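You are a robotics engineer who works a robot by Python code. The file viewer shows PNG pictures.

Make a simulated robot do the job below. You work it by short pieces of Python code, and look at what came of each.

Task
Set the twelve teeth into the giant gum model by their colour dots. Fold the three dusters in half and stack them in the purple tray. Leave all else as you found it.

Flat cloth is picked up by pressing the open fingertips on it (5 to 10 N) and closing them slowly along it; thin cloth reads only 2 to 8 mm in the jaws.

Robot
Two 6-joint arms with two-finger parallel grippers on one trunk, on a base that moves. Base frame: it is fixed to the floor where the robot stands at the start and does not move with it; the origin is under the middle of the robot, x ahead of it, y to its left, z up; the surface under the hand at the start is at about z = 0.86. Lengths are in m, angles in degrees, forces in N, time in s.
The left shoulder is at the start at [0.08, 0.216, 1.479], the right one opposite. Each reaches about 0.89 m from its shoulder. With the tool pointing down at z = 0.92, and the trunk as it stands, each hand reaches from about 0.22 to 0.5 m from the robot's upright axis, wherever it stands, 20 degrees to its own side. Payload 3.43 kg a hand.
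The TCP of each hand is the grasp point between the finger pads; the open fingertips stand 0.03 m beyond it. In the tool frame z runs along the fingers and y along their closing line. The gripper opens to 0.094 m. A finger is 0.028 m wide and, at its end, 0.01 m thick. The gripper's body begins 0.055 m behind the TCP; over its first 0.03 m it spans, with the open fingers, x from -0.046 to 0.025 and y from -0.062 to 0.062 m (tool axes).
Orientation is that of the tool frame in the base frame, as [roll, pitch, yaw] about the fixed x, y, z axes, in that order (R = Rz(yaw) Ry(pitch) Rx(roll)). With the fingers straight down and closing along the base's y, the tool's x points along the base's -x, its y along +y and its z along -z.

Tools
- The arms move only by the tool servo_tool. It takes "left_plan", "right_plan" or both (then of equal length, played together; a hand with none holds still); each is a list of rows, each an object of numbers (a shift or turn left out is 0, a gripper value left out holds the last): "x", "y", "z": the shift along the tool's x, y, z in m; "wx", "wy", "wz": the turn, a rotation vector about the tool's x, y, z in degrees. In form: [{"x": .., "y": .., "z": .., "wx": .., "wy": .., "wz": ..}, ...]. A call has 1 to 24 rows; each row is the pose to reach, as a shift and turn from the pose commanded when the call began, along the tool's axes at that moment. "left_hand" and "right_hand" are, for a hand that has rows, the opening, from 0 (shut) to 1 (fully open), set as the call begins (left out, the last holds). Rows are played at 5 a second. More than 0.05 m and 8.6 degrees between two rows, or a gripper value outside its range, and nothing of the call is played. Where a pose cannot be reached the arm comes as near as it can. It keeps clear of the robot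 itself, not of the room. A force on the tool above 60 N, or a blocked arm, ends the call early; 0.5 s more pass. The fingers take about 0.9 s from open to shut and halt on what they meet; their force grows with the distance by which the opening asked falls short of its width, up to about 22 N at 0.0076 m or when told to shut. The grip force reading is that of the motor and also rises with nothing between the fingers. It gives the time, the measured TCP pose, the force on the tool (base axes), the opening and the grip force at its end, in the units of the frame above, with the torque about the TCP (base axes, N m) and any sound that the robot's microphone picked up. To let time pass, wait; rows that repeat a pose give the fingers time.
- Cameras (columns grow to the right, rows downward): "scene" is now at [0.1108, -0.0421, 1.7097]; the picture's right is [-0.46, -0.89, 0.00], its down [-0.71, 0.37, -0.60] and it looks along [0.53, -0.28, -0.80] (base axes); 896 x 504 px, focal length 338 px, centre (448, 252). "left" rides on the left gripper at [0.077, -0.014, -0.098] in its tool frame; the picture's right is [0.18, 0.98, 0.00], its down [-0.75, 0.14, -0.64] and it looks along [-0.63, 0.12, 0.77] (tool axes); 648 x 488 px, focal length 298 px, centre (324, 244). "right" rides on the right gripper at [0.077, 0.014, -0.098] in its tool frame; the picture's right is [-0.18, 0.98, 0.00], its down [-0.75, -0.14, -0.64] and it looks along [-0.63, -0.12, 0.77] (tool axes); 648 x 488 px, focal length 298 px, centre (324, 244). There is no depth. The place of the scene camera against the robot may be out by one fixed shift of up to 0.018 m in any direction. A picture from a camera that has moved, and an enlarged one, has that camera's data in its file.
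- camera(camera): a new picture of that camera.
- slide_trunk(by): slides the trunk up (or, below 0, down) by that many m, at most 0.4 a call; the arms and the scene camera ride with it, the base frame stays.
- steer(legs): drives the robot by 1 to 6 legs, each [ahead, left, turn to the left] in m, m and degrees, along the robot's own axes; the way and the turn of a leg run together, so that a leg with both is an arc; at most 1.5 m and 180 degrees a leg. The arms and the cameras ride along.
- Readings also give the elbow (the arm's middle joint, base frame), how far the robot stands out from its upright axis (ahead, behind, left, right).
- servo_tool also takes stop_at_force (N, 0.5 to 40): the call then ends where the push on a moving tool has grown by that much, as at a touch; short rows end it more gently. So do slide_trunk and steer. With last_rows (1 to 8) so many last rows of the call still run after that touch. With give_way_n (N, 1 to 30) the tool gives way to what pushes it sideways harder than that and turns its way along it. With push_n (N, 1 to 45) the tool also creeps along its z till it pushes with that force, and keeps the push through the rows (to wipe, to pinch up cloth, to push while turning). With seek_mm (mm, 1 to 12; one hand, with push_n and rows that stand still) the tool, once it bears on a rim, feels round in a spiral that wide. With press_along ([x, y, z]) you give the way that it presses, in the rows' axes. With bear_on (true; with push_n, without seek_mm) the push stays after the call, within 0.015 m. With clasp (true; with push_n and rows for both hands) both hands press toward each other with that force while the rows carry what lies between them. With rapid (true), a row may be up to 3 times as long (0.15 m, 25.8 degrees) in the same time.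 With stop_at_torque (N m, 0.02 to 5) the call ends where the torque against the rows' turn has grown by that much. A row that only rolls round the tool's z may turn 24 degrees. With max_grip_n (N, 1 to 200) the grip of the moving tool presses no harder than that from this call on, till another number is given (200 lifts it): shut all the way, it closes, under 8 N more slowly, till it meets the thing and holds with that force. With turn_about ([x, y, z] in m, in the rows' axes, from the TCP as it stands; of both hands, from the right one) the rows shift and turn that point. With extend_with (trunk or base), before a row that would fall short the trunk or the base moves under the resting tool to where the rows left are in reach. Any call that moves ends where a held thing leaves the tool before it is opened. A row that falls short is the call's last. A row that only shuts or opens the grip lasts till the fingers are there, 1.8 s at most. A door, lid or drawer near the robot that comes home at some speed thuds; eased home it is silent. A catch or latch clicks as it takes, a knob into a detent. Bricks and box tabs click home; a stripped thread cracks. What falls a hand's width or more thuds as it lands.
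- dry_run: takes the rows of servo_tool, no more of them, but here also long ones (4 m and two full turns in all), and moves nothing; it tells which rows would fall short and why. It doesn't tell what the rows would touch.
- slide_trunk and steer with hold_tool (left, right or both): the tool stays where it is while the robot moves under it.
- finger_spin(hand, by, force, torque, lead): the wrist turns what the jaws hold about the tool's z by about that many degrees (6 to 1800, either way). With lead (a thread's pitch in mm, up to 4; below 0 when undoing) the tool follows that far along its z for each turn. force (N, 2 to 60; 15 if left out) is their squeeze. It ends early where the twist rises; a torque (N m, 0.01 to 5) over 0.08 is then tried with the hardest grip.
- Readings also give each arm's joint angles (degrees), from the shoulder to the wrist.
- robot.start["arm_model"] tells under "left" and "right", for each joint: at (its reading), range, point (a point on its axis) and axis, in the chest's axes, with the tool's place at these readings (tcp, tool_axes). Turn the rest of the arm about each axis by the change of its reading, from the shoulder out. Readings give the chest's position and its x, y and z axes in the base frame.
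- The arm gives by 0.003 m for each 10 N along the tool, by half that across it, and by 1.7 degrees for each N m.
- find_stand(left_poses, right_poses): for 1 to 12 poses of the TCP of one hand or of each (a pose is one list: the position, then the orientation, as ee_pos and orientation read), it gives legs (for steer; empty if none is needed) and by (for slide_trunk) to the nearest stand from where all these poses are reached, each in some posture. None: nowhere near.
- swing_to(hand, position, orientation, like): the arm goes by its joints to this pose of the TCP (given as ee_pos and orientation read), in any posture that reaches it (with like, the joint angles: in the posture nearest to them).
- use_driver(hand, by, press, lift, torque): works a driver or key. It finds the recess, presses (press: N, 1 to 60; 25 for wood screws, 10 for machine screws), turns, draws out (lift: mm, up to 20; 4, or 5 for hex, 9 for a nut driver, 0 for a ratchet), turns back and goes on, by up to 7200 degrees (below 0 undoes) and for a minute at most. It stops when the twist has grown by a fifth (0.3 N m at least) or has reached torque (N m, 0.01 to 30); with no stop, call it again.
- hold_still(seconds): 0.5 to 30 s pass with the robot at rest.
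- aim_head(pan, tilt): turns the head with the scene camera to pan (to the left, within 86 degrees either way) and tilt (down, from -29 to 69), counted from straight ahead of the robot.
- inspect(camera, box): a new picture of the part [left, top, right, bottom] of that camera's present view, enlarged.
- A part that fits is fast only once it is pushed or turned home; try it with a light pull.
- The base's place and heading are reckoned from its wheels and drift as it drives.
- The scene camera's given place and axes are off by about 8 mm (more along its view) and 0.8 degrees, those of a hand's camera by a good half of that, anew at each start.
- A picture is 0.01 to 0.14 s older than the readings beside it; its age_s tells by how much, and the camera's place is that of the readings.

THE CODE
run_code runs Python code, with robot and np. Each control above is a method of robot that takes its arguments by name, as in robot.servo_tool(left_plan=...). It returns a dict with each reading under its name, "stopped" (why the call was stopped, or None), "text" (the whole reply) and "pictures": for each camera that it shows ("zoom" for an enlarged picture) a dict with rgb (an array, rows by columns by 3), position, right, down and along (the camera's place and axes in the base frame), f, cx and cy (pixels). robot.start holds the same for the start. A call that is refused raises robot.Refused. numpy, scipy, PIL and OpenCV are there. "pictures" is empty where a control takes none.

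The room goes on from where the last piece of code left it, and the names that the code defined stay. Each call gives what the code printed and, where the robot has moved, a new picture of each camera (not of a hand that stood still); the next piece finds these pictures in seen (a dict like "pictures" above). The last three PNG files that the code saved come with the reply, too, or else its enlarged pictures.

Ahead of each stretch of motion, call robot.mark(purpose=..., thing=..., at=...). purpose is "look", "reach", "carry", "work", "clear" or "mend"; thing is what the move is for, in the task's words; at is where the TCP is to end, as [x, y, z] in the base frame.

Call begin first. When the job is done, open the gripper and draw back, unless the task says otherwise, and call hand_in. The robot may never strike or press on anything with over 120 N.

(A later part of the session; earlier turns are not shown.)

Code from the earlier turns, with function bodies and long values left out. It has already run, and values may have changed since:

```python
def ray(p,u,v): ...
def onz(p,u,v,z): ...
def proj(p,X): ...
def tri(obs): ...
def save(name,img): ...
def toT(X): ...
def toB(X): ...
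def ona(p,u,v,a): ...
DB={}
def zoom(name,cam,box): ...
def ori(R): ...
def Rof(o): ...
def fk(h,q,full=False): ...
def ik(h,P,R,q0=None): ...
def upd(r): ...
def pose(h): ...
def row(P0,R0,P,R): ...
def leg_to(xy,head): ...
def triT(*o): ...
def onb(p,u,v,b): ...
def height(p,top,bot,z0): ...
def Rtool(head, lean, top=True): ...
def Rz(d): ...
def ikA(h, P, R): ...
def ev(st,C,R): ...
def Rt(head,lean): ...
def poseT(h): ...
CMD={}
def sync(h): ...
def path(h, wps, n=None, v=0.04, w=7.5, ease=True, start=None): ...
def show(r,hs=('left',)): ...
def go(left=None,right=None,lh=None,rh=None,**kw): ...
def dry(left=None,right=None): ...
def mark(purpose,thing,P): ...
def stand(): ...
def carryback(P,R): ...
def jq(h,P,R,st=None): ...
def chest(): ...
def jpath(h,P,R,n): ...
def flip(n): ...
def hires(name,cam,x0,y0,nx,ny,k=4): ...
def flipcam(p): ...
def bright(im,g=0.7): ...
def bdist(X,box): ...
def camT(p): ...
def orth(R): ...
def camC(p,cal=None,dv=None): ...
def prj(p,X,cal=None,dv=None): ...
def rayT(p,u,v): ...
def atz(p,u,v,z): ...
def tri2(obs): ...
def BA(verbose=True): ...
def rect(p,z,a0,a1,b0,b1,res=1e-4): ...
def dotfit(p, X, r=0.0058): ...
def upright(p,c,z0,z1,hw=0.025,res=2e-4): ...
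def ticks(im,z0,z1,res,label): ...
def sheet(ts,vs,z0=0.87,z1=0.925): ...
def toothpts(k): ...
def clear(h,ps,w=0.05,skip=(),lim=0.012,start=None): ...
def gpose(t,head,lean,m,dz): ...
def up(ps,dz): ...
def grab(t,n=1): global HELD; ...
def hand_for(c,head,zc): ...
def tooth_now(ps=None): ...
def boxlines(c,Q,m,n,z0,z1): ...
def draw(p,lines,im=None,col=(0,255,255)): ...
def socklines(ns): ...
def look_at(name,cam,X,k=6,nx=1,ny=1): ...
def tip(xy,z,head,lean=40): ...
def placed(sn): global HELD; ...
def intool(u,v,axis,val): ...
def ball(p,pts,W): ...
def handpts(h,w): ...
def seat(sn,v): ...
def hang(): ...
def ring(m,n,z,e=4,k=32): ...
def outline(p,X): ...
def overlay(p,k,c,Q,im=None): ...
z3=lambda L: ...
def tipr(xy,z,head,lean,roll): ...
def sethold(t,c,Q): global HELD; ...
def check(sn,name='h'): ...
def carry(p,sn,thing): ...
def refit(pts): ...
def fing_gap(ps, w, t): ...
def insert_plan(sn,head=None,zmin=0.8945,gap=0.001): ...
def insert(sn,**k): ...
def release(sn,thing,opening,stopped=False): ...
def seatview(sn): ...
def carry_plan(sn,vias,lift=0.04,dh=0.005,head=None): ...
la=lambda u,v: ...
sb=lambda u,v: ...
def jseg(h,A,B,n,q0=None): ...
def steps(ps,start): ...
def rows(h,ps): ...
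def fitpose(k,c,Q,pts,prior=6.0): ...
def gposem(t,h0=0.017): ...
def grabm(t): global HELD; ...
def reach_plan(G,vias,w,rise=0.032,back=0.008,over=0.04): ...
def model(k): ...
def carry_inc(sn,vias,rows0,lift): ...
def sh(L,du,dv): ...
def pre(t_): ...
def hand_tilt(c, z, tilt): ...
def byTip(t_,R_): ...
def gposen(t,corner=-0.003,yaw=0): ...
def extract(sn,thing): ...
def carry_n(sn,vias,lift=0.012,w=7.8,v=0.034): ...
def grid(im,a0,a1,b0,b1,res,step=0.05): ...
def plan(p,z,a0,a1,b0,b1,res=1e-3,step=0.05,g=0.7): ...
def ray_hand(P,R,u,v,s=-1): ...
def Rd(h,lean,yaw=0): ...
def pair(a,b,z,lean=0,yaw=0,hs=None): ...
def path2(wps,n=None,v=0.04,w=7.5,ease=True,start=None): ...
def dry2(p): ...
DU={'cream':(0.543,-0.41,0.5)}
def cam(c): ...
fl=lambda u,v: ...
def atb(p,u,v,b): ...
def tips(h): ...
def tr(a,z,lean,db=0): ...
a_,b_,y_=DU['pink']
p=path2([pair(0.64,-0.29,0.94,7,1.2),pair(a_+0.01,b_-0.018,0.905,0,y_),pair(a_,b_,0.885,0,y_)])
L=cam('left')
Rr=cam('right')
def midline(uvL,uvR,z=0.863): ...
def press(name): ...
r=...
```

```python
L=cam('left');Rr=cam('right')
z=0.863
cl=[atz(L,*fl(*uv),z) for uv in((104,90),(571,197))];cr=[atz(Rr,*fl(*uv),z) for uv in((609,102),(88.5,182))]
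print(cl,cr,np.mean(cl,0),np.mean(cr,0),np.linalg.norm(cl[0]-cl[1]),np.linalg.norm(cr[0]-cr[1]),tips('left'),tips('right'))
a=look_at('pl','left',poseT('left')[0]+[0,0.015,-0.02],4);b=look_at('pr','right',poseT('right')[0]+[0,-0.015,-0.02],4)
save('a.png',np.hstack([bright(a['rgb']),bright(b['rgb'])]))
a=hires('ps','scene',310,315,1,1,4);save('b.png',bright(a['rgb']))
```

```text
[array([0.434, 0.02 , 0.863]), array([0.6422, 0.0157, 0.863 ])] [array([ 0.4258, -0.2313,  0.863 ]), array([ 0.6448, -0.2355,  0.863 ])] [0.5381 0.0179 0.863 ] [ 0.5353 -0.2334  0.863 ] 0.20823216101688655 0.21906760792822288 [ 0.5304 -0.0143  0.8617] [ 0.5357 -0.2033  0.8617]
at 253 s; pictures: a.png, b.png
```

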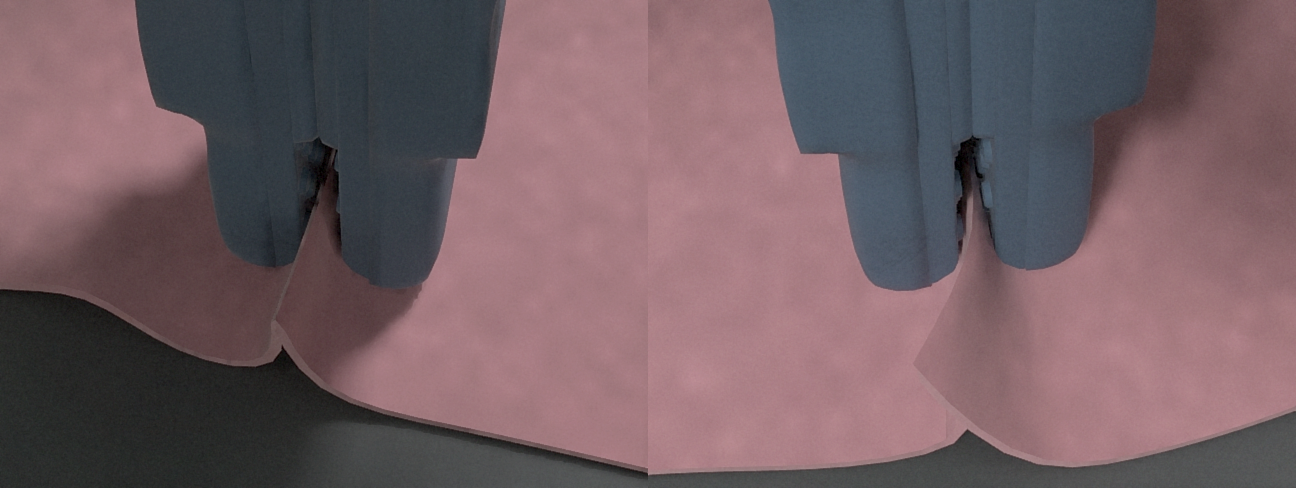

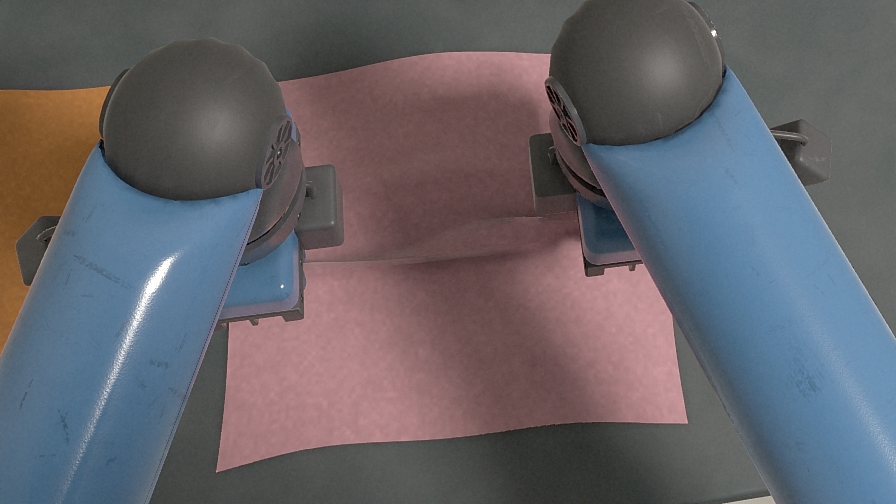

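```python
save('a.png',plan(DB['cream_in'],0.868,0.70,0.96,-0.57,-0.19,res=0.0004))
def after_press():
    # the commanded pose lies under the measured one by the arm's give
    for h in('left','right'):
        P,R=CMD[h];CMD[h]=(np.array([P[0],P[1],poseT(h)[0][2]-0.0046]),R)
after_press()
a_,b_,y_=DU['pink']
p=path2([pair(a_,b_,0.89,0,y_),pair(a_+0.003,b_-0.002,0.945,12,y_),pair(a_+0.018,b_-0.025,0.992,23,y_),pair(0.59,-0.22,1.018,33,1.2),pair(0.635,-0.34,1.027,41,1.6)],v=0.026,w=5.5)
for h in p:clear(h,p[h],0.003,lim=0.03,skip=('table',));print(np.array([jq(h,*x)[0] for x in p[h]]).max(0))
dry2(p)
```

```text
clear {} J4min 116.0 J6min -103.0
[ -8.   4. 142.  37. -98.  67.]
clear {} J4min 101.0 J6min -105.0
[ 41.  -1. 134.  14. -82. -66.]
16 [array([0.024, 5.129]), array([0.024, 5.144])] every row is in reach
at 253 s; pictures: scene, a.png
```

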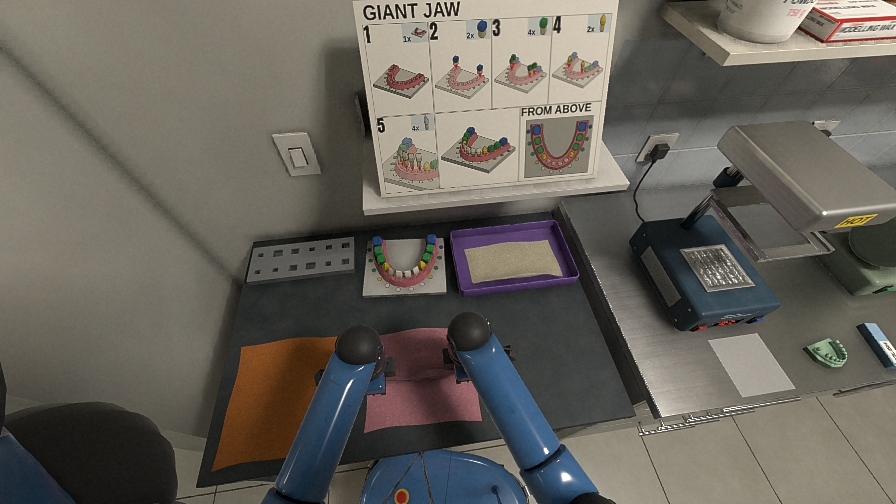

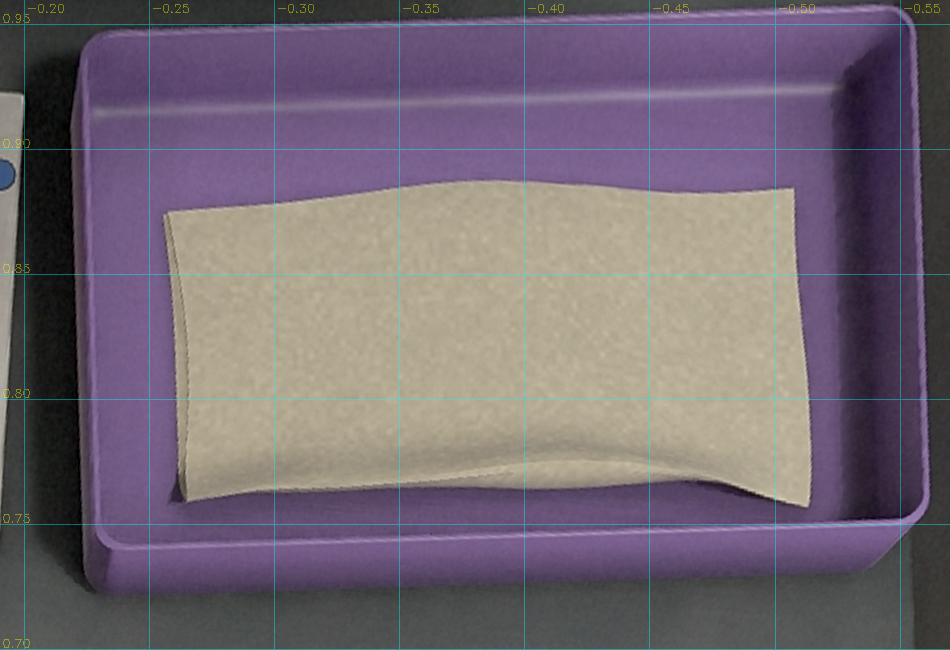

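```python
mark('carry','pink duster',tr(0.777,0.886,26)['left'][0]);r=go(p['left'],p['right'])
ok=r['stopped'] is None and min(r['left_gripper_width'],r['right_gripper_width'])>0.0015
print(ok)
```

```text
t 256.2 stopped None
left T [ 0.6125 -0.2459  1.0505] err [-0.2 -0.3  0.9] [0.09 0.4  0.2 ] F [-1.3  1.3 -1.3] w 0.0027 gf 7.5 q [-49.9, 4.2, 0.0, 115.8, -37.3, -99.0, -36.5]
right T [ 0.6179 -0.4353  1.0509] err [-0.1  0.2  1.3] [ 0.01 -0.2   0.1 ] F [-2.1 -0.  -1.1] w 0.0027 gf 7.4 q [4.8, -7.2, 0.0, 128.0, 14.1, -81.9, -108.5]
["left joints allow a turn about the tool's z of: [130.0, -200.0]", "right joints allow a turn about the tool's z of: [280.0, -60.0]"]
True
at 256 s; pictures: scene, right, left
```

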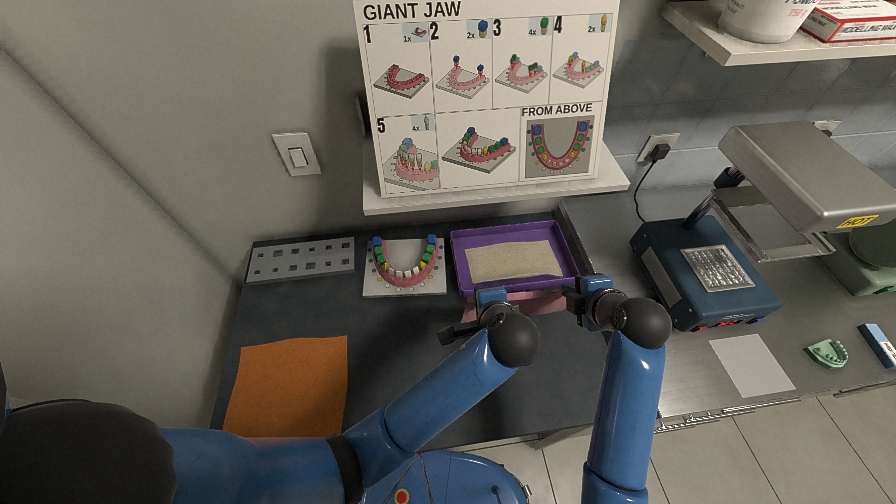

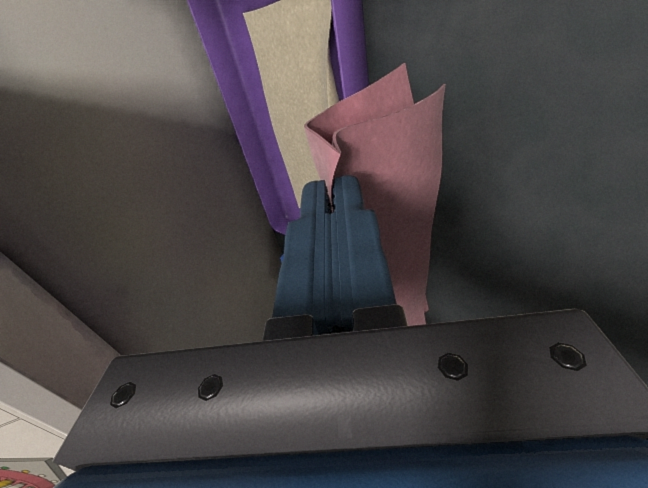

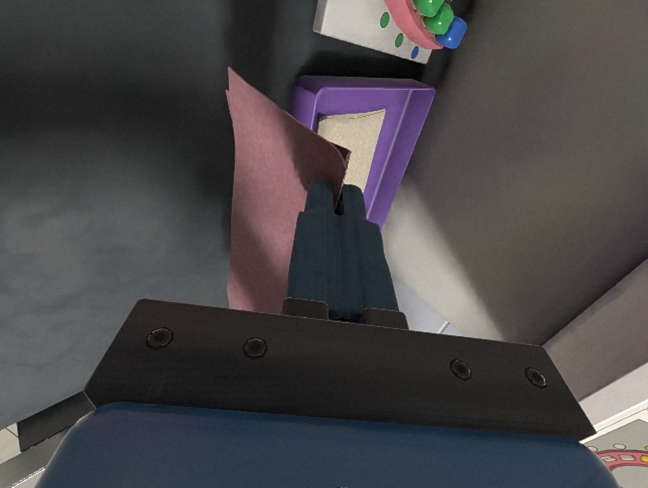

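```python
p=path2([tr(0.70,1.030,47),tr(0.78,1.028,53),tr(0.845,1.013,55),tr(0.874,0.994,55)],v=0.024,w=5)
for h in p:clear(h,p[h],0.003,lim=0.04)
if dry2(p):
    r=go(p['left'],p['right'])
```

```text
clear {'body/shelf': np.float64(36.6), 'forearm/shelf': np.float64(39.5)} J4min 72.0 J6min -98.0
clear {'body/shelf': np.float64(35.1), 'wrist/shelf': np.float64(37.0), 'forearm/shelf': np.float64(35.0)} J4min 77.0 J6min -82.0
12 [array([0.023, 1.804]), array([0.023, 1.797])] every row is in reach
t 259.8 stopped None
left T [ 0.8464 -0.2862  1.0112] err [ 0.   0.1 -0. ] [0.1 0.1 0.2] F [ 0.2 -0.4 -1.8] w 0.0027 gf 6.8 q [-31.2, 25.0, 0.0, 72.3, -43.6, -62.1, -33.3]
right T [ 0.8529 -0.4755  1.0126] err [0.5 0.7 1.4] [-0.29 -0.21  0.  ] F [-0.5 -1.1 -0.9] w 0.0027 gf 6.8 q [1.3, 21.7, 0.0, 77.6, 20.1, -47.3, -114.7]
["left joints allow a turn about the tool's z of: [140.0, -200.0]", "right joints allow a turn about the tool's z of: [280.0, -50.0]"]
at 260 s; pictures: scene, right, left
```

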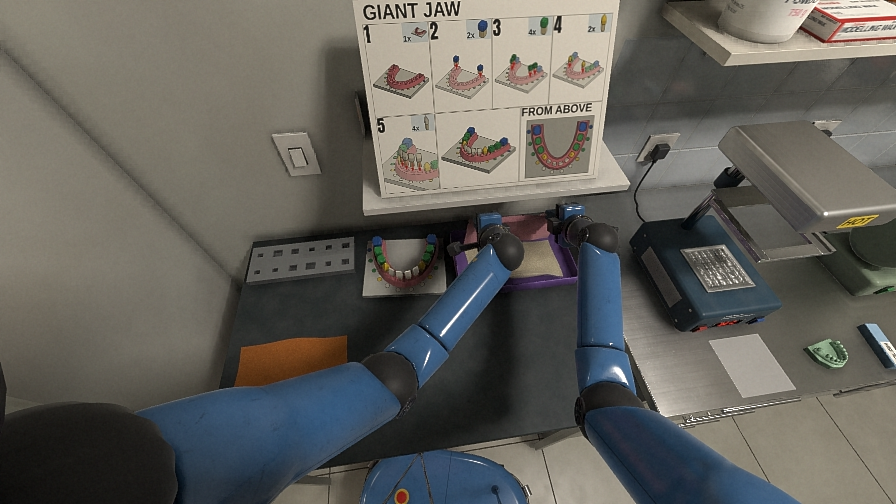

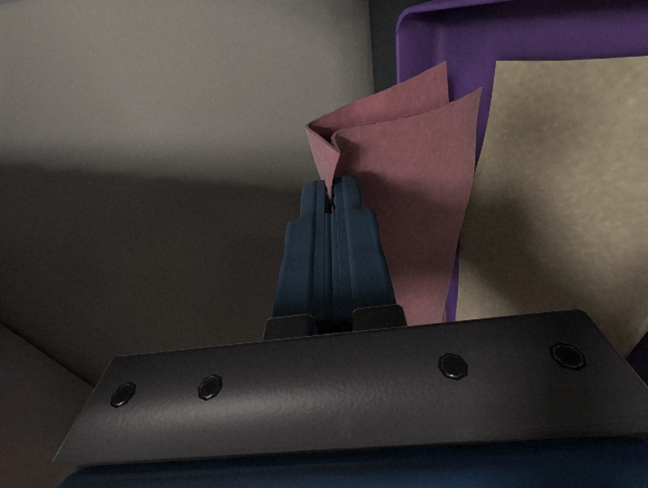

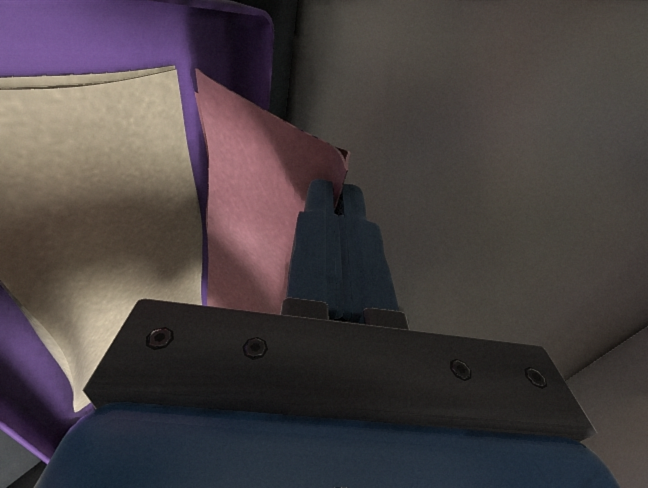

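```python
lay=[tr(0.866,0.982,54),tr(0.852,0.964,50),tr(0.83,0.938,43),tr(0.802,0.909,35),tr(0.775,0.886,26)]
p=path2(lay,v=0.012,w=5)
for h in p:clear(h,p[h],0.003,lim=0.02)
if dry2(p):r=go(p['left'],p['right'])
```

```text
clear {'finger/table': np.float64(19.0), 'finger/trayF': np.float64(8.0), 'finger/floor': np.float64(16.0)} J4min 68.0 J6min -75.0
clear {'finger/table': np.float64(19.0), 'finger/trayF': np.float64(13.0), 'finger/floor': np.float64(16.0)} J4min 74.0 J6min -70.0
13 [array([0.011, 3.21 ]), array([0.011, 3.21 ])] every row is in reach
t 263.9 stopped None
left T [ 0.7584 -0.2885  0.9133] err [-0.5  0.6  0.3] [0.3  0.01 0.  ] F [ 0.2 -1.   0.4] w 0.0027 gf 7.4 q [-32.0, 23.9, 0.0, 68.4, -20.1, -75.6, -39.1]
right T [ 0.7649 -0.4784  0.914 ] err [0.1 0.6 1. ] [-0.2  -0.01  0.3 ] F [-0.5 -0.5 -0.6] w 0.0027 gf 6.6 q [1.7, 20.1, 0.0, 74.4, 8.5, -69.8, -110.0]
["left joints allow a turn about the tool's z of: [130.0, -210.0]", "right joints allow a turn about the tool's z of: [280.0, -60.0]"]
at 264 s; pictures: scene, right, left
```

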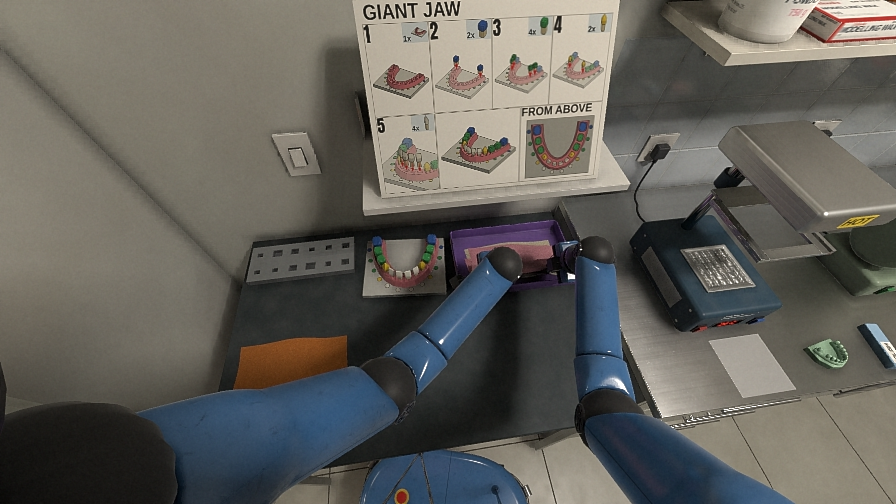

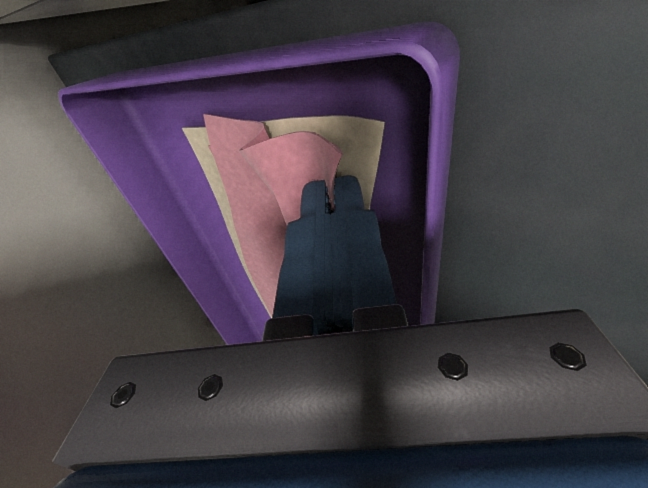

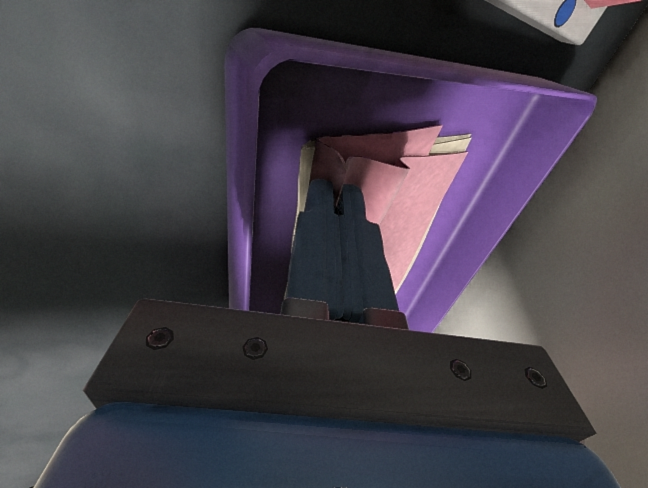

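```python
a=hires('pl','left',290,100,2,1,6) if False else None
a=zoom('pl','left',[280,90,496,252]);b=zoom('pr','right',[175,80,391,242])
save('a.png',np.hstack([bright(a['rgb'][::-1,::-1]),bright(b['rgb'][::-1,::-1])]))
a=hires('ps','scene',440,222,1,1,6);save('b.png',bright(a['rgb']))
```

```text
at 264 s; pictures: a.png, b.png
```

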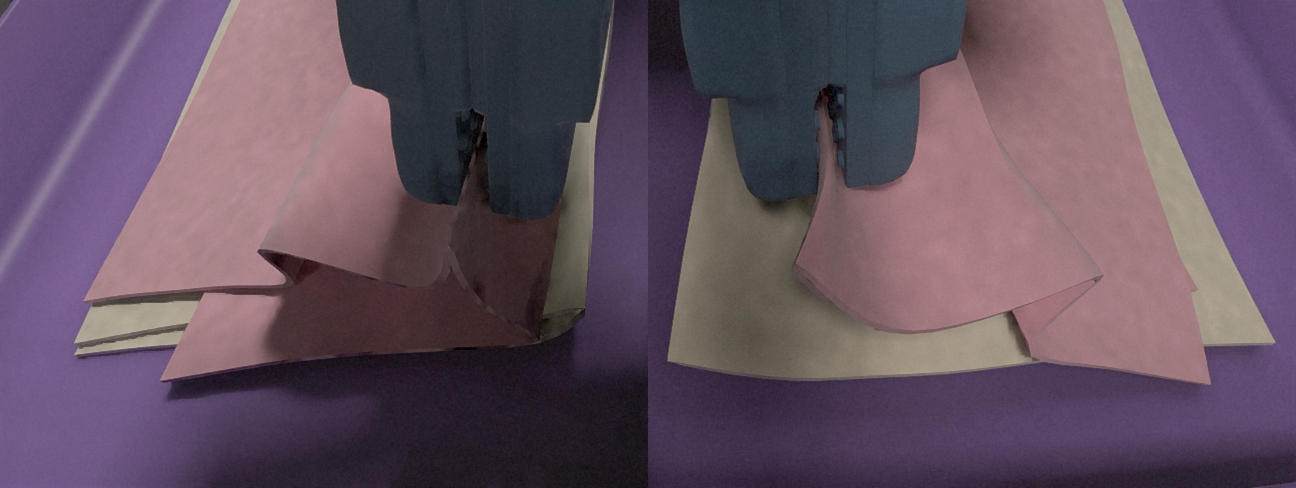

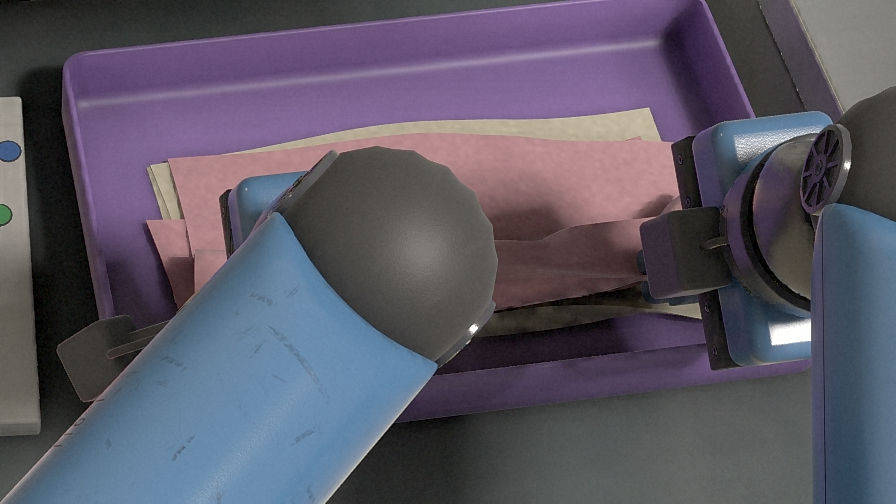

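```python
p=path2([tr(0.795,0.918,35),tr(0.828,0.962,46),tr(0.862,0.996,55),tr(0.893,0.994,58)],v=0.018,w=5)
for h in p:clear(h,p[h],0.003,lim=0.04)
if dry2(p):
    mark('mend','pink duster',tr(0.777,0.886,26)['left'][0]);r=go(p['left'],p['right'])
    a=hires('ps','scene',440,205,1,1,6);save('b.png',bright(a['rgb']))
```

```text
clear {'finger/table': np.float64(21.1), 'finger/trayF': np.float64(10.0), 'finger/floor': np.float64(18.1), 'forearm/shelf': np.float64(38.0)} J4min 68.0 J6min -75.0
clear {'finger/table': np.float64(21.1), 'finger/trayF': np.float64(15.0), 'finger/floor': np.float64(18.1), 'wrist/shelf': np.float64(36.3), 'forearm/shelf': np.float64(34.3)} J4min 72.0 J6min -69.0
10 [array([0.017, 4.661]), array([0.017, 4.661])] every row is in reach
t 266.4 stopped None
left T [ 0.8634 -0.2855  1.0105] err [-1.1  0.3  0.6] [0.09 0.2  0.3 ] F [-0.6 -0.1 -1.5] w 0.0027 gf 7.3 q [-30.2, 26.6, 0.0, 68.1, -47.0, -58.2, -30.5]
right T [ 0.8702 -0.4752  1.0117] err [-0.3  0.5  1.8] [ 0.  -0.1  0.2] F [-1.7 -1.4  0. ] w 0.0027 gf 7.1 q [1.0, 23.8, 0.0, 72.6, 23.0, -42.0, -117.2]
["left joints allow a turn about the tool's z of: [140.0, -200.0]", "right joints allow a turn about the tool's z of: [290.0, -50.0]"]
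at 267 s; pictures: scene, right, left, b.png
```

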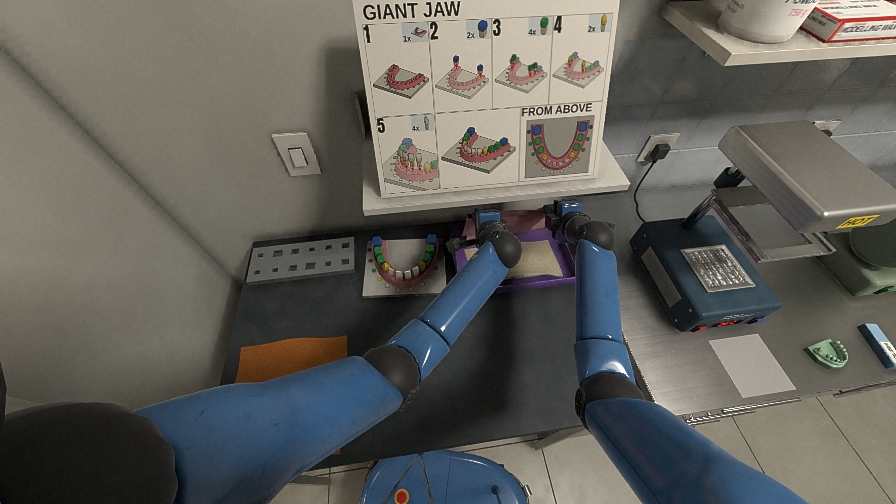

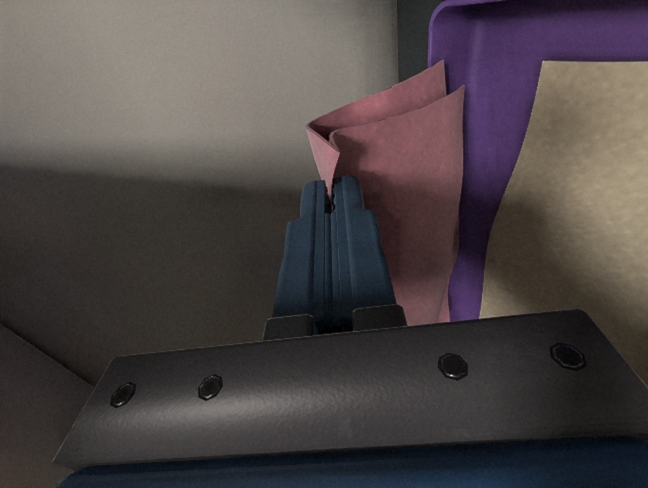

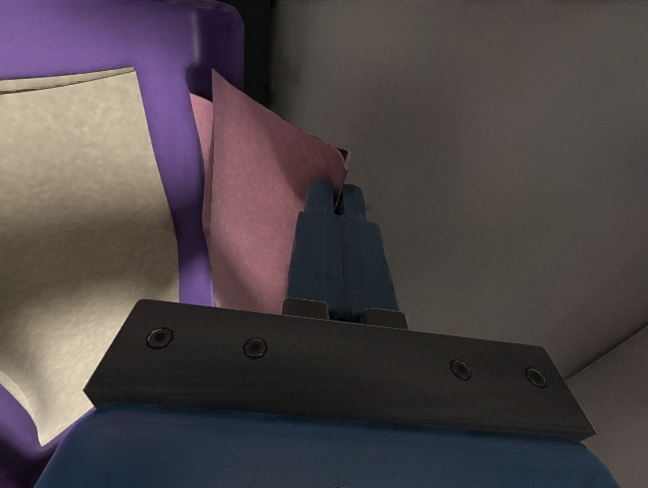

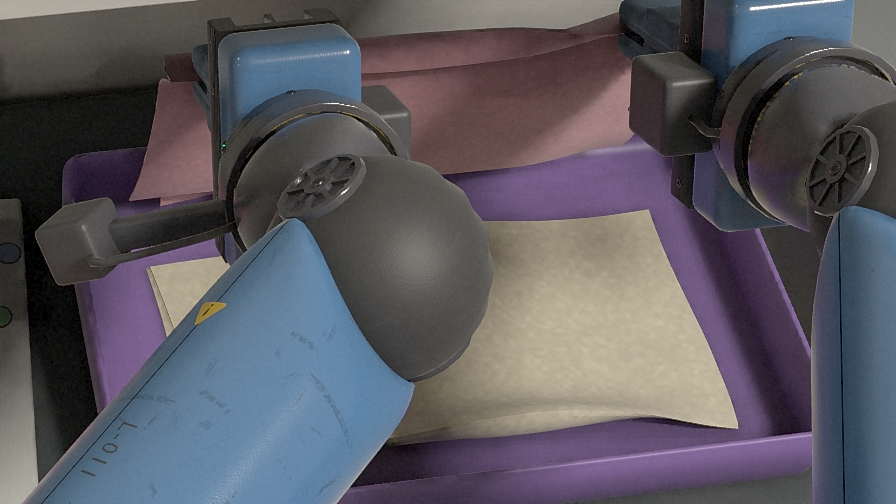

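```python
L=cam('left'); Rr=cam('right'); S=DB['ps']
def tri(*obs):
    A=np.zeros((3,3));b=np.zeros(3)
    for p,u,v in obs:
        o,d=rayT(p,u,v);d=d/np.linalg.norm(d);M=np.eye(3)-np.outer(d,d);A+=M;b+=M@o
    X=np.linalg.solve(A,b);return X,[round(float(np.linalg.norm(np.cross(X-rayT(p,u,v)[0],rayT(p,u,v)[1]/np.linalg.norm(rayT(p,u,v)[1]))))*1000,1) for p,u,v in obs]
print('near L',tri((L,*fl(213,67.5)),(S,131,199)),'far L',tri((L,*fl(190,93)),(S,161,204)))
print('cream far-left corner',tri((L,*fl(134,68)),(S,147,267)),'cream far-right',tri((Rr,*fl(542,61)),(S,649,211)))
print(tips('left'),tips('right'))
```

```text
near L (array([ 0.8721, -0.2415,  0.9309]), [3.5, 3.5]) far L (array([ 0.9046, -0.2664,  0.8777]), [0.3, 0.3])
cream far-left corner (array([ 0.8853, -0.2583,  0.8541]), [0.4, 0.4]) cream far-right (array([ 0.8828, -0.5068,  0.8696]), [0.2, 0.2])
[ 0.8888 -0.2845  0.9945] [ 0.8956 -0.4743  0.9958]
at 269 s; pictures: none, as the robot has not moved
```

```python
lay=[tr(0.886,0.978,56),tr(0.872,0.961,52),tr(0.84,0.935,44),tr(0.807,0.909,35),tr(0.775,0.887,26)]
p=path2(lay,v=0.012,w=5)
for h in p:clear(h,p[h],0.003,lim=0.02)
if dry2(p):
    r=go(p['left'],p['right'])
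    a=zoom('pl','left',[280,90,496,252]);b=zoom('pr','right',[175,80,391,242])
    save('a.png',np.hstack([bright(a['rgb'][::-1,::-1]),bright(b['rgb'][::-1,::-1])]))
    a=hires('ps','scene',440,215,1,1,6);save('b.png',bright(a['rgb']))
```

```text
clear {'finger/table': np.float64(20.0), 'finger/trayF': np.float64(8.5), 'finger/floor': np.float64(17.0)} J4min 67.0 J6min -75.0
clear {'finger/table': np.float64(20.0), 'finger/trayF': np.float64(13.6), 'finger/floor': np.float64(17.0)} J4min 71.0 J6min -70.0
14 [array([0.011, 2.939]), array([0.011, 2.939])] every row is in reach
t 271.9 stopped None
left T [ 0.7585 -0.2887  0.9141] err [-0.4  0.4  0.1] [0.29 0.21 0.  ] F [ 0.8  0.3 -0.1] w 0.0027 gf 7.2 q [-32.0, 24.0, 0.0, 68.5, -20.0, -75.8, -39.3]
right T [ 0.7649 -0.4785  0.9148] err [0.  0.5 0.8] [-0.01  0.2  -0.1 ] F [-0.4  0.1 -0.2] w 0.0027 gf 7.2 q [1.7, 20.1, 0.0, 74.6, 8.4, -70.1, -109.5]
["left joints allow a turn about the tool's z of: [130.0, -210.0]", "right joints allow a turn about the tool's z of: [280.0, -60.0]"]
at 272 s; pictures: scene, right, left, a.png, b.png
```

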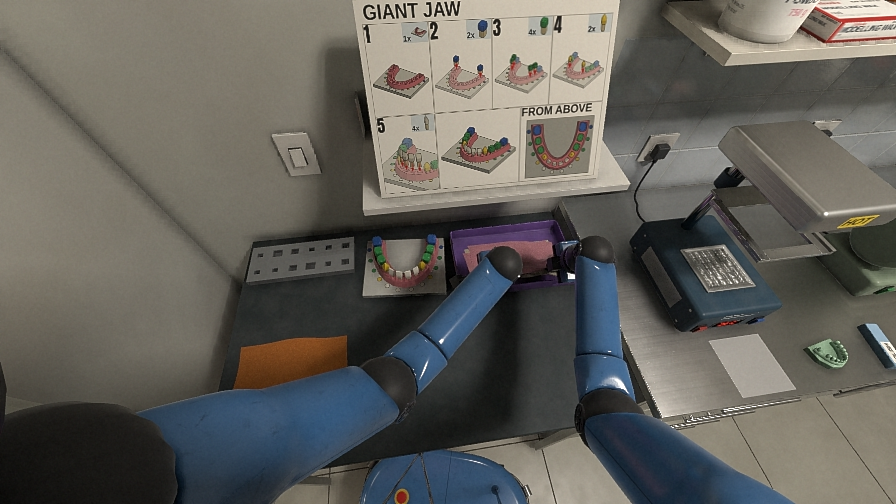

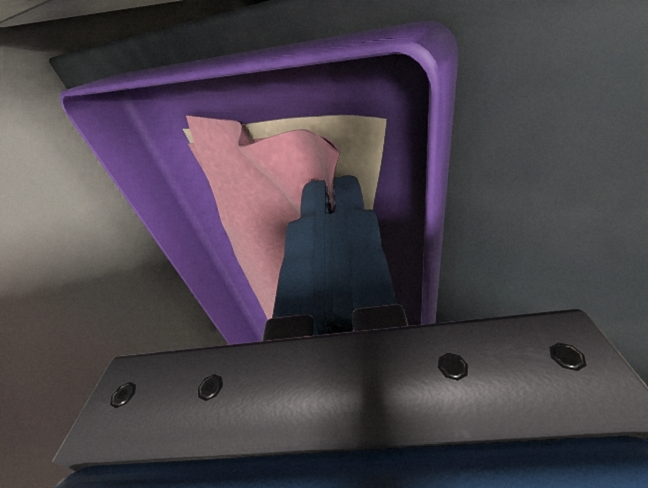

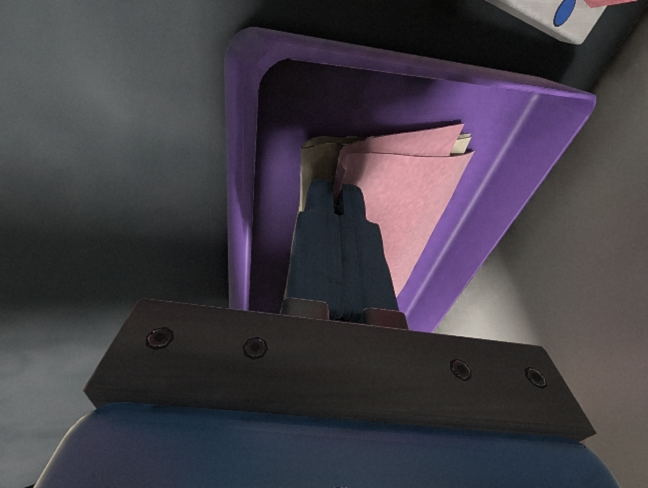

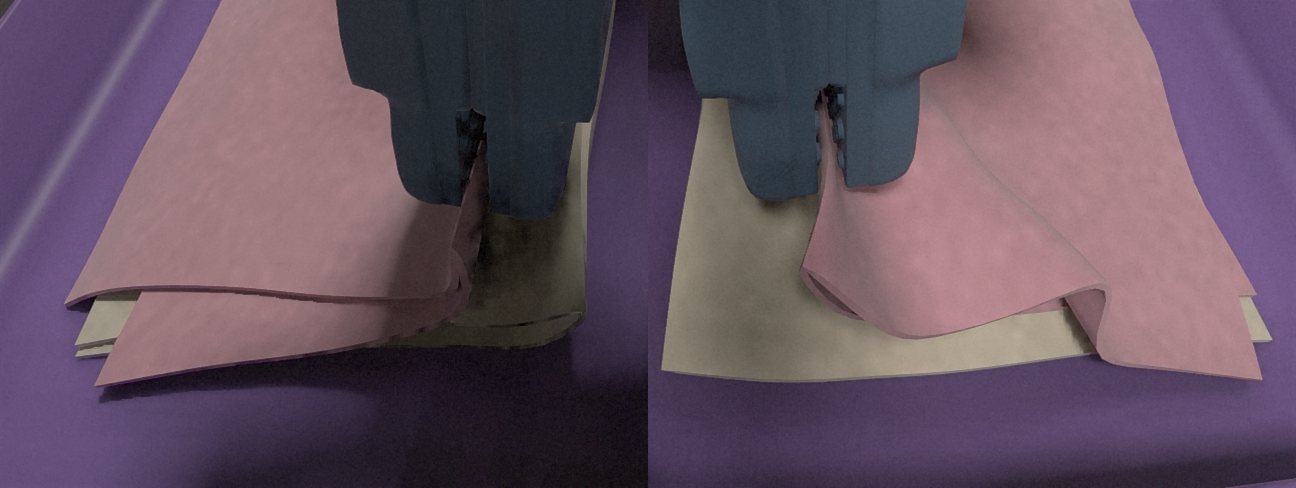

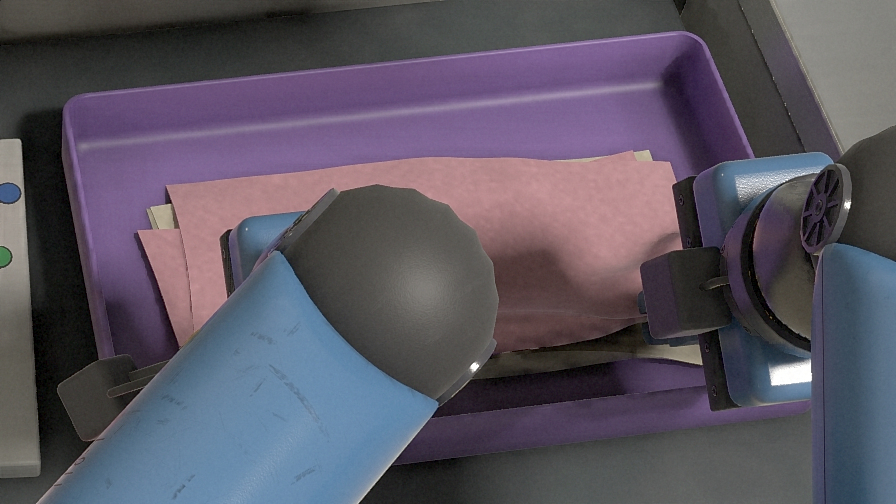

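```python
S=DB['ps'];A=flipcam(dict(DB['pl'],cam='left'));B=flipcam(dict(DB['pr'],cam='right'))
for n,uv,z in(('top L',(167,185),0.868),('bot L',(137,231),0.868),('top R',(671,162),0.87),('bot R',(633,151),0.87),('cream L',(147,208),0.868)):print(n,atz(S,*uv,z))
for n,uv,z in(('top L',(65,302),0.868),('bot L',(96,385),0.868),('cream L',(76,350),0.868)):print(n,atz(A,*uv,z))
for n,uv,z in(('top R',(1262-648,379),0.87),('bot R',(1256-648,294),0.87)):print(n,atz(B,*uv,z))
print(tri((S,167,185),(A,65,302)),tri((S,137,231),(A,96,385)))
save('a.png',plan(S,0.869,0.70,0.96,-0.57,-0.19,res=0.0004))
```

```text
top L [ 0.8873 -0.2673  0.868 ]
bot L [ 0.8618 -0.249   0.868 ]
top R [ 0.8746 -0.5153  0.87  ]
bot R [ 0.8831 -0.4985  0.87  ]
cream L [ 0.8746 -0.2557  0.868 ]
top L [ 0.8881 -0.2663  0.868 ]
bot L [ 0.8646 -0.2491  0.868 ]
cream L [ 0.876  -0.2558  0.868 ]
top R [ 0.8772 -0.5151  0.87  ]
bot R [ 0.8868 -0.4976  0.87  ]
(array([ 0.8872, -0.2666,  0.8684]), [0.6, 0.6]) (array([ 0.8588, -0.2481,  0.8723]), [0.3, 0.3])
at 272 s; pictures: a.png
```

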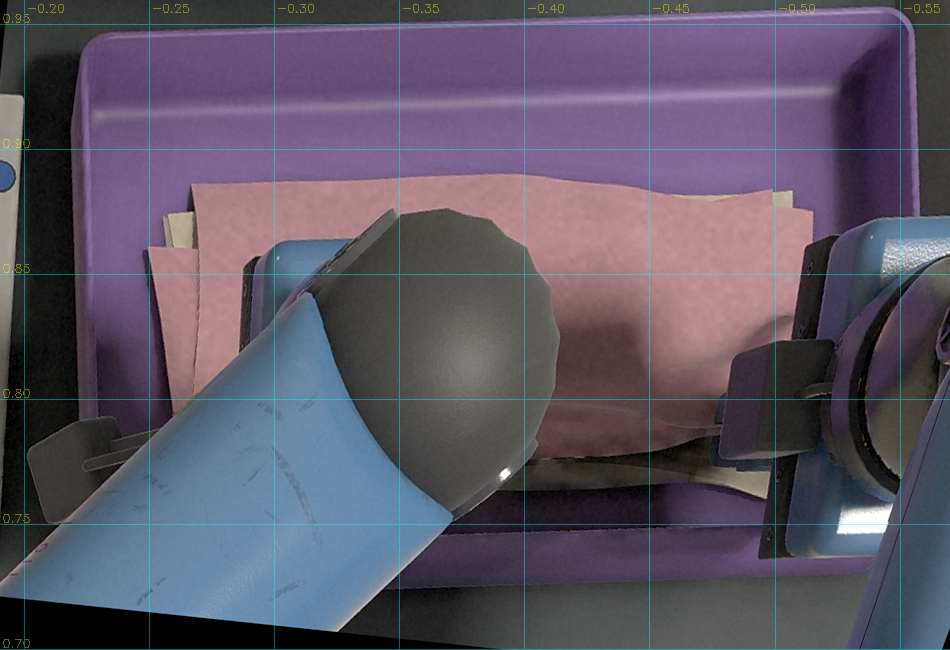

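```python
def tr2(al,ar,z,lean):
    return {'left':tr(al,z,lean)['left'],'right':tr(ar,z,lean)['right']}
lift=[tr(0.793,0.918,33),tr(0.812,0.972,43),tr(0.80,1.003,43),tr(0.757,1.003,33)]
lay=[tr(0.759,0.990,33),tr(0.769,0.968,34),tr2(0.797,0.800,0.941,34),tr2(0.828,0.835,0.912,30),tr2(0.857,0.867,0.887,17)]
iron=[tr2(0.867,0.877,0.888,19),tr2(0.882,0.892,0.895,25),tr2(0.882,0.892,0.915,36),tr2(0.84,0.845,0.945,42),tr(0.76,0.96,30)]
_stand=stand
for dz in(0,-0.05,-0.08):
    stand=lambda dz=dz:_stand()[:3]+(_stand()[3]+dz,)
    print('trunk',dz)
    p=path2(lift+lay+iron,v=0.015)
    for h in p:clear(h,p[h],0.012,lim=0.03,skip=('table','floor'))
stand=_stand
```

```text
trunk 0
clear {'finger/trayF': np.float64(5.6), 'finger/trayB': np.float64(24.7), 'wrist/shelf': np.float64(25.0), 'forearm/shelf': np.float64(4.0)} J4min 36.0 J6min -90.0
clear {'finger/trayF': np.float64(10.7), 'finger/trayB': np.float64(11.4), 'wrist/shelf': np.float64(24.6), 'forearm/shelf': np.float64(-12.5)} J4min 16.0 J6min -82.0
trunk -0.05
clear {'finger/trayF': np.float64(5.6), 'finger/trayB': np.float64(24.7), 'wrist/shelf': np.float64(25.0), 'forearm/shelf': np.float64(18.9)} J4min 51.0 J6min -97.0
clear {'finger/trayF': np.float64(10.7), 'finger/trayB': np.float64(11.4), 'wrist/shelf': np.float64(24.6), 'forearm/shelf': np.float64(13.8)} J4min 42.0 J6min -90.0
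trunk -0.08
clear {'finger/trayF': np.float64(5.6), 'finger/trayB': np.float64(24.7), 'wrist/shelf': np.float64(25.0), 'forearm/shelf': np.float64(23.0)} J4min 57.0 J6min -101.0
clear {'finger/trayF': np.float64(10.7), 'finger/trayB': np.float64(11.4), 'wrist/shelf': np.float64(24.6), 'forearm/shelf': np.float64(20.9)} J4min 49.0 J6min -95.0
at 272 s; pictures: none, as the robot has not moved
```

```python
p=path2(lift,v=0.018,w=5)
if dry2(p):
    mark('mend','pink duster',tr2(0.857,0.867,0.887,17)['left'][0]);r=go(p['left'],p['right'])
    r=upd(robot.slide_trunk(by=-0.08,hold_tool='both'));show(r,('left','right'));print(stand())
    a=hires('ps','scene',440,215,1,1,6);save('b.png',bright(a['rgb']))
```

```text
10 [array([0.018, 4.497]), array([0.018, 4.497])] every row is in reach
t 274.2 stopped None
left T [ 0.7376 -0.2905  1.0286] err [-0.1 -0.7  0.4] [0.3  0.01 0.2 ] F [ 1.2  0.  -2.2] w 0.0027 gf 7.6 q [-36.0, 21.3, 0.0, 91.1, -25.9, -91.1, -42.6]
right T [ 0.7433 -0.4801  1.0296] err [-0.4 -0.4  1.4] [ 0.2   0.01 -0.1 ] F [ 0.2 -0.7 -0.8] w 0.0027 gf 6.8 q [3.7, 15.9, 0.0, 99.3, 11.1, -84.0, -108.3]
["left joints allow a turn about the tool's z of: [130.0, -210.0]", "right joints allow a turn about the tool's z of: [280.0, -60.0]"]
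t 276.0 stopped None
left T [ 0.7381 -0.2901  1.0291] err [ 0.4 -0.4  0.9] [0.3  0.01 0.2 ] F [-0.4 -0.2 -1.3] w 0.0027 gf 7.0 q [-36.0, 26.0, 0.0, 98.9, -26.6, -102.3, -48.2]
right T [ 0.7443 -0.48    1.0296] err [ 0.6 -0.4  1.4] [ 0.2   0.01 -0.1 ] F [-0.2 -0.1 -1.2] w 0.0027 gf 7.3 q [3.7, 21.2, 0.0, 106.8, 11.1, -96.6, -105.9]
(np.float64(0.19502164372127168), np.float64(-0.11516335563126572), -14.899999999999999, np.float64(1.3596))
at 276 s; pictures: scene, right, left, b.png
```

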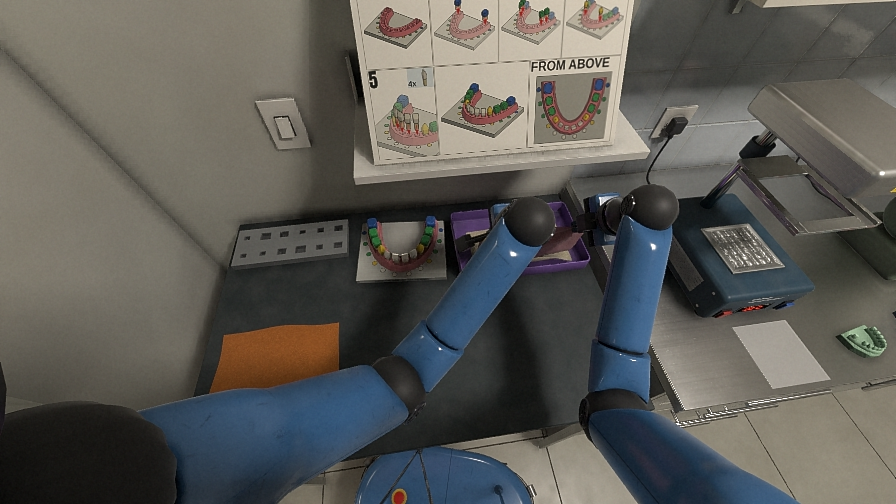

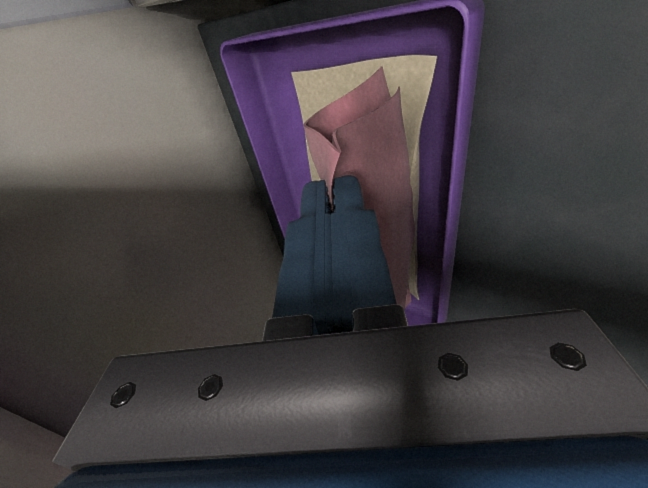

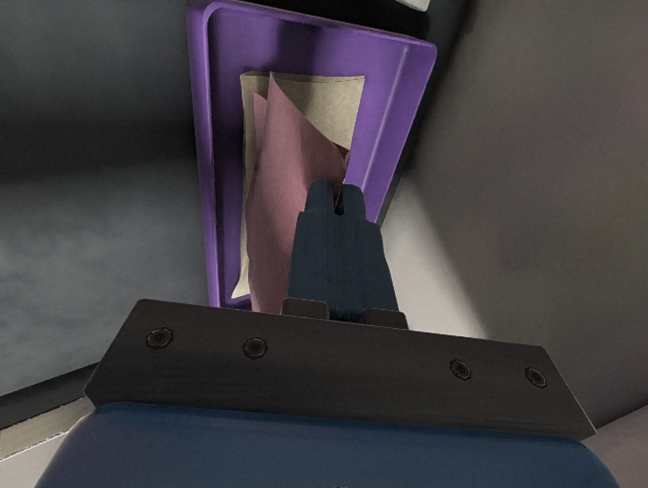

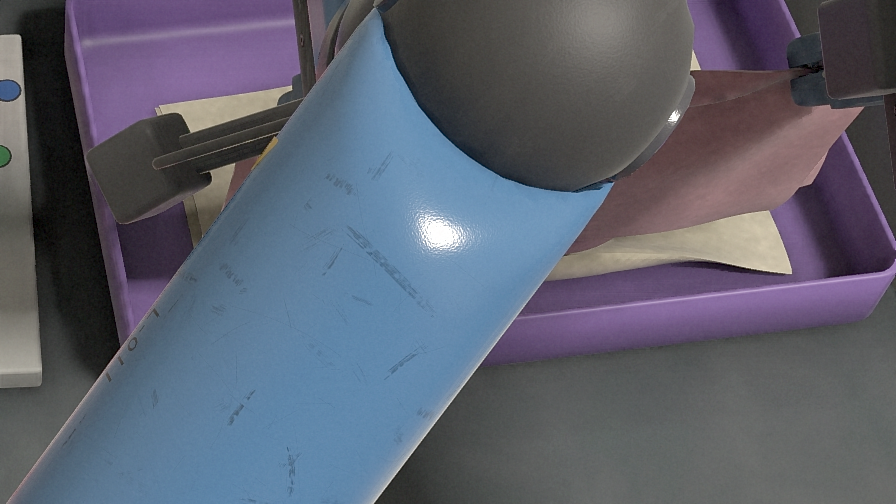

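```python
L=cam('left');Rr=cam('right');S=DB['ps'];print(tips('left'),tips('right'))
print('farL',atb(L,*fl(253,92),-0.270),'nearL',atb(L,*fl(271,72),-0.252))
print('nearR',tri((Rr,*fl(399.5,86)),(S,795,196)),'farR',tri((Rr,*fl(382,66)),(S,811,184)))
print('cream FR',tri((Rr,*fl(437,56)),(S,792,274)))
```

```text
[ 0.7544 -0.2894  1.0039] [ 0.7606 -0.4795  1.0044]
farL [ 0.7609 -0.27    0.8889] nearL [ 0.7625 -0.252   0.9103]
nearR (array([ 0.7683, -0.505 ,  0.9087]), [1.3, 1.3]) farR (array([ 0.7796, -0.5164,  0.9038]), [1.0, 1.0])
cream FR (array([ 0.757 , -0.5127,  0.8684]), [0.1, 0.1])
at 276 s; pictures: none, as the robot has not moved
```

```python
lay=[tr(0.758,0.988,33),tr(0.767,0.967,34),tr2(0.796,0.797,0.940,34),tr2(0.829,0.832,0.912,30),tr2(0.860,0.864,0.887,17)]
p=path2(lay,v=0.012,w=4)
for h in p:clear(h,p[h],0.003,lim=0.03,skip=('table',))
def views(y0=190):
    a=zoom('pl','left',[190,70,406,232]);b=zoom('pr','right',[265,60,481,222])
    save('a.png',np.hstack([bright(a['rgb'][::-1,::-1]),bright(b['rgb'][::-1,::-1])]))
    a=hires('ps','scene',445,y0,1,1,6);save('b.png',bright(a['rgb']))
if dry2(p):
    r=go(p['left'],p['right']);views()
```

```text
clear {'finger/floor': np.float64(18.6), 'wrist/shelf': np.float64(24.9), 'forearm/shelf': np.float64(22.9)} J4min 56.0 J6min -102.0
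clear {'finger/floor': np.float64(18.6), 'wrist/shelf': np.float64(24.6), 'forearm/shelf': np.float64(21.2)} J4min 51.0 J6min -96.0
16 [array([0.011, 3.295]), array([0.011, 3.293])] every row is in reach
t 279.9 stopped None
left T [ 0.848  -0.2855  0.9156] err [-0.3  0.8 -0.1] [-0.   0.1  0.3] F [-0.8 -0.  -1.1] w 0.0027 gf 6.7 q [-23.1, 40.9, 0.0, 56.1, -10.9, -84.0, -50.0]
right T [ 0.8583 -0.4755  0.9171] err [0.1 0.6 1.4] [-0.1 -0.   0.3] F [-0.5 -0.3 -0.5] w 0.0027 gf 6.4 q [-2.0, 43.7, 0.0, 51.1, 4.4, -78.3, -105.3]
["left joints allow a turn about the tool's z of: [120.0, -220.0]", "right joints allow a turn about the tool's z of: [270.0, -60.0]"]
at 280 s; pictures: scene, right, left, a.png, b.png
```

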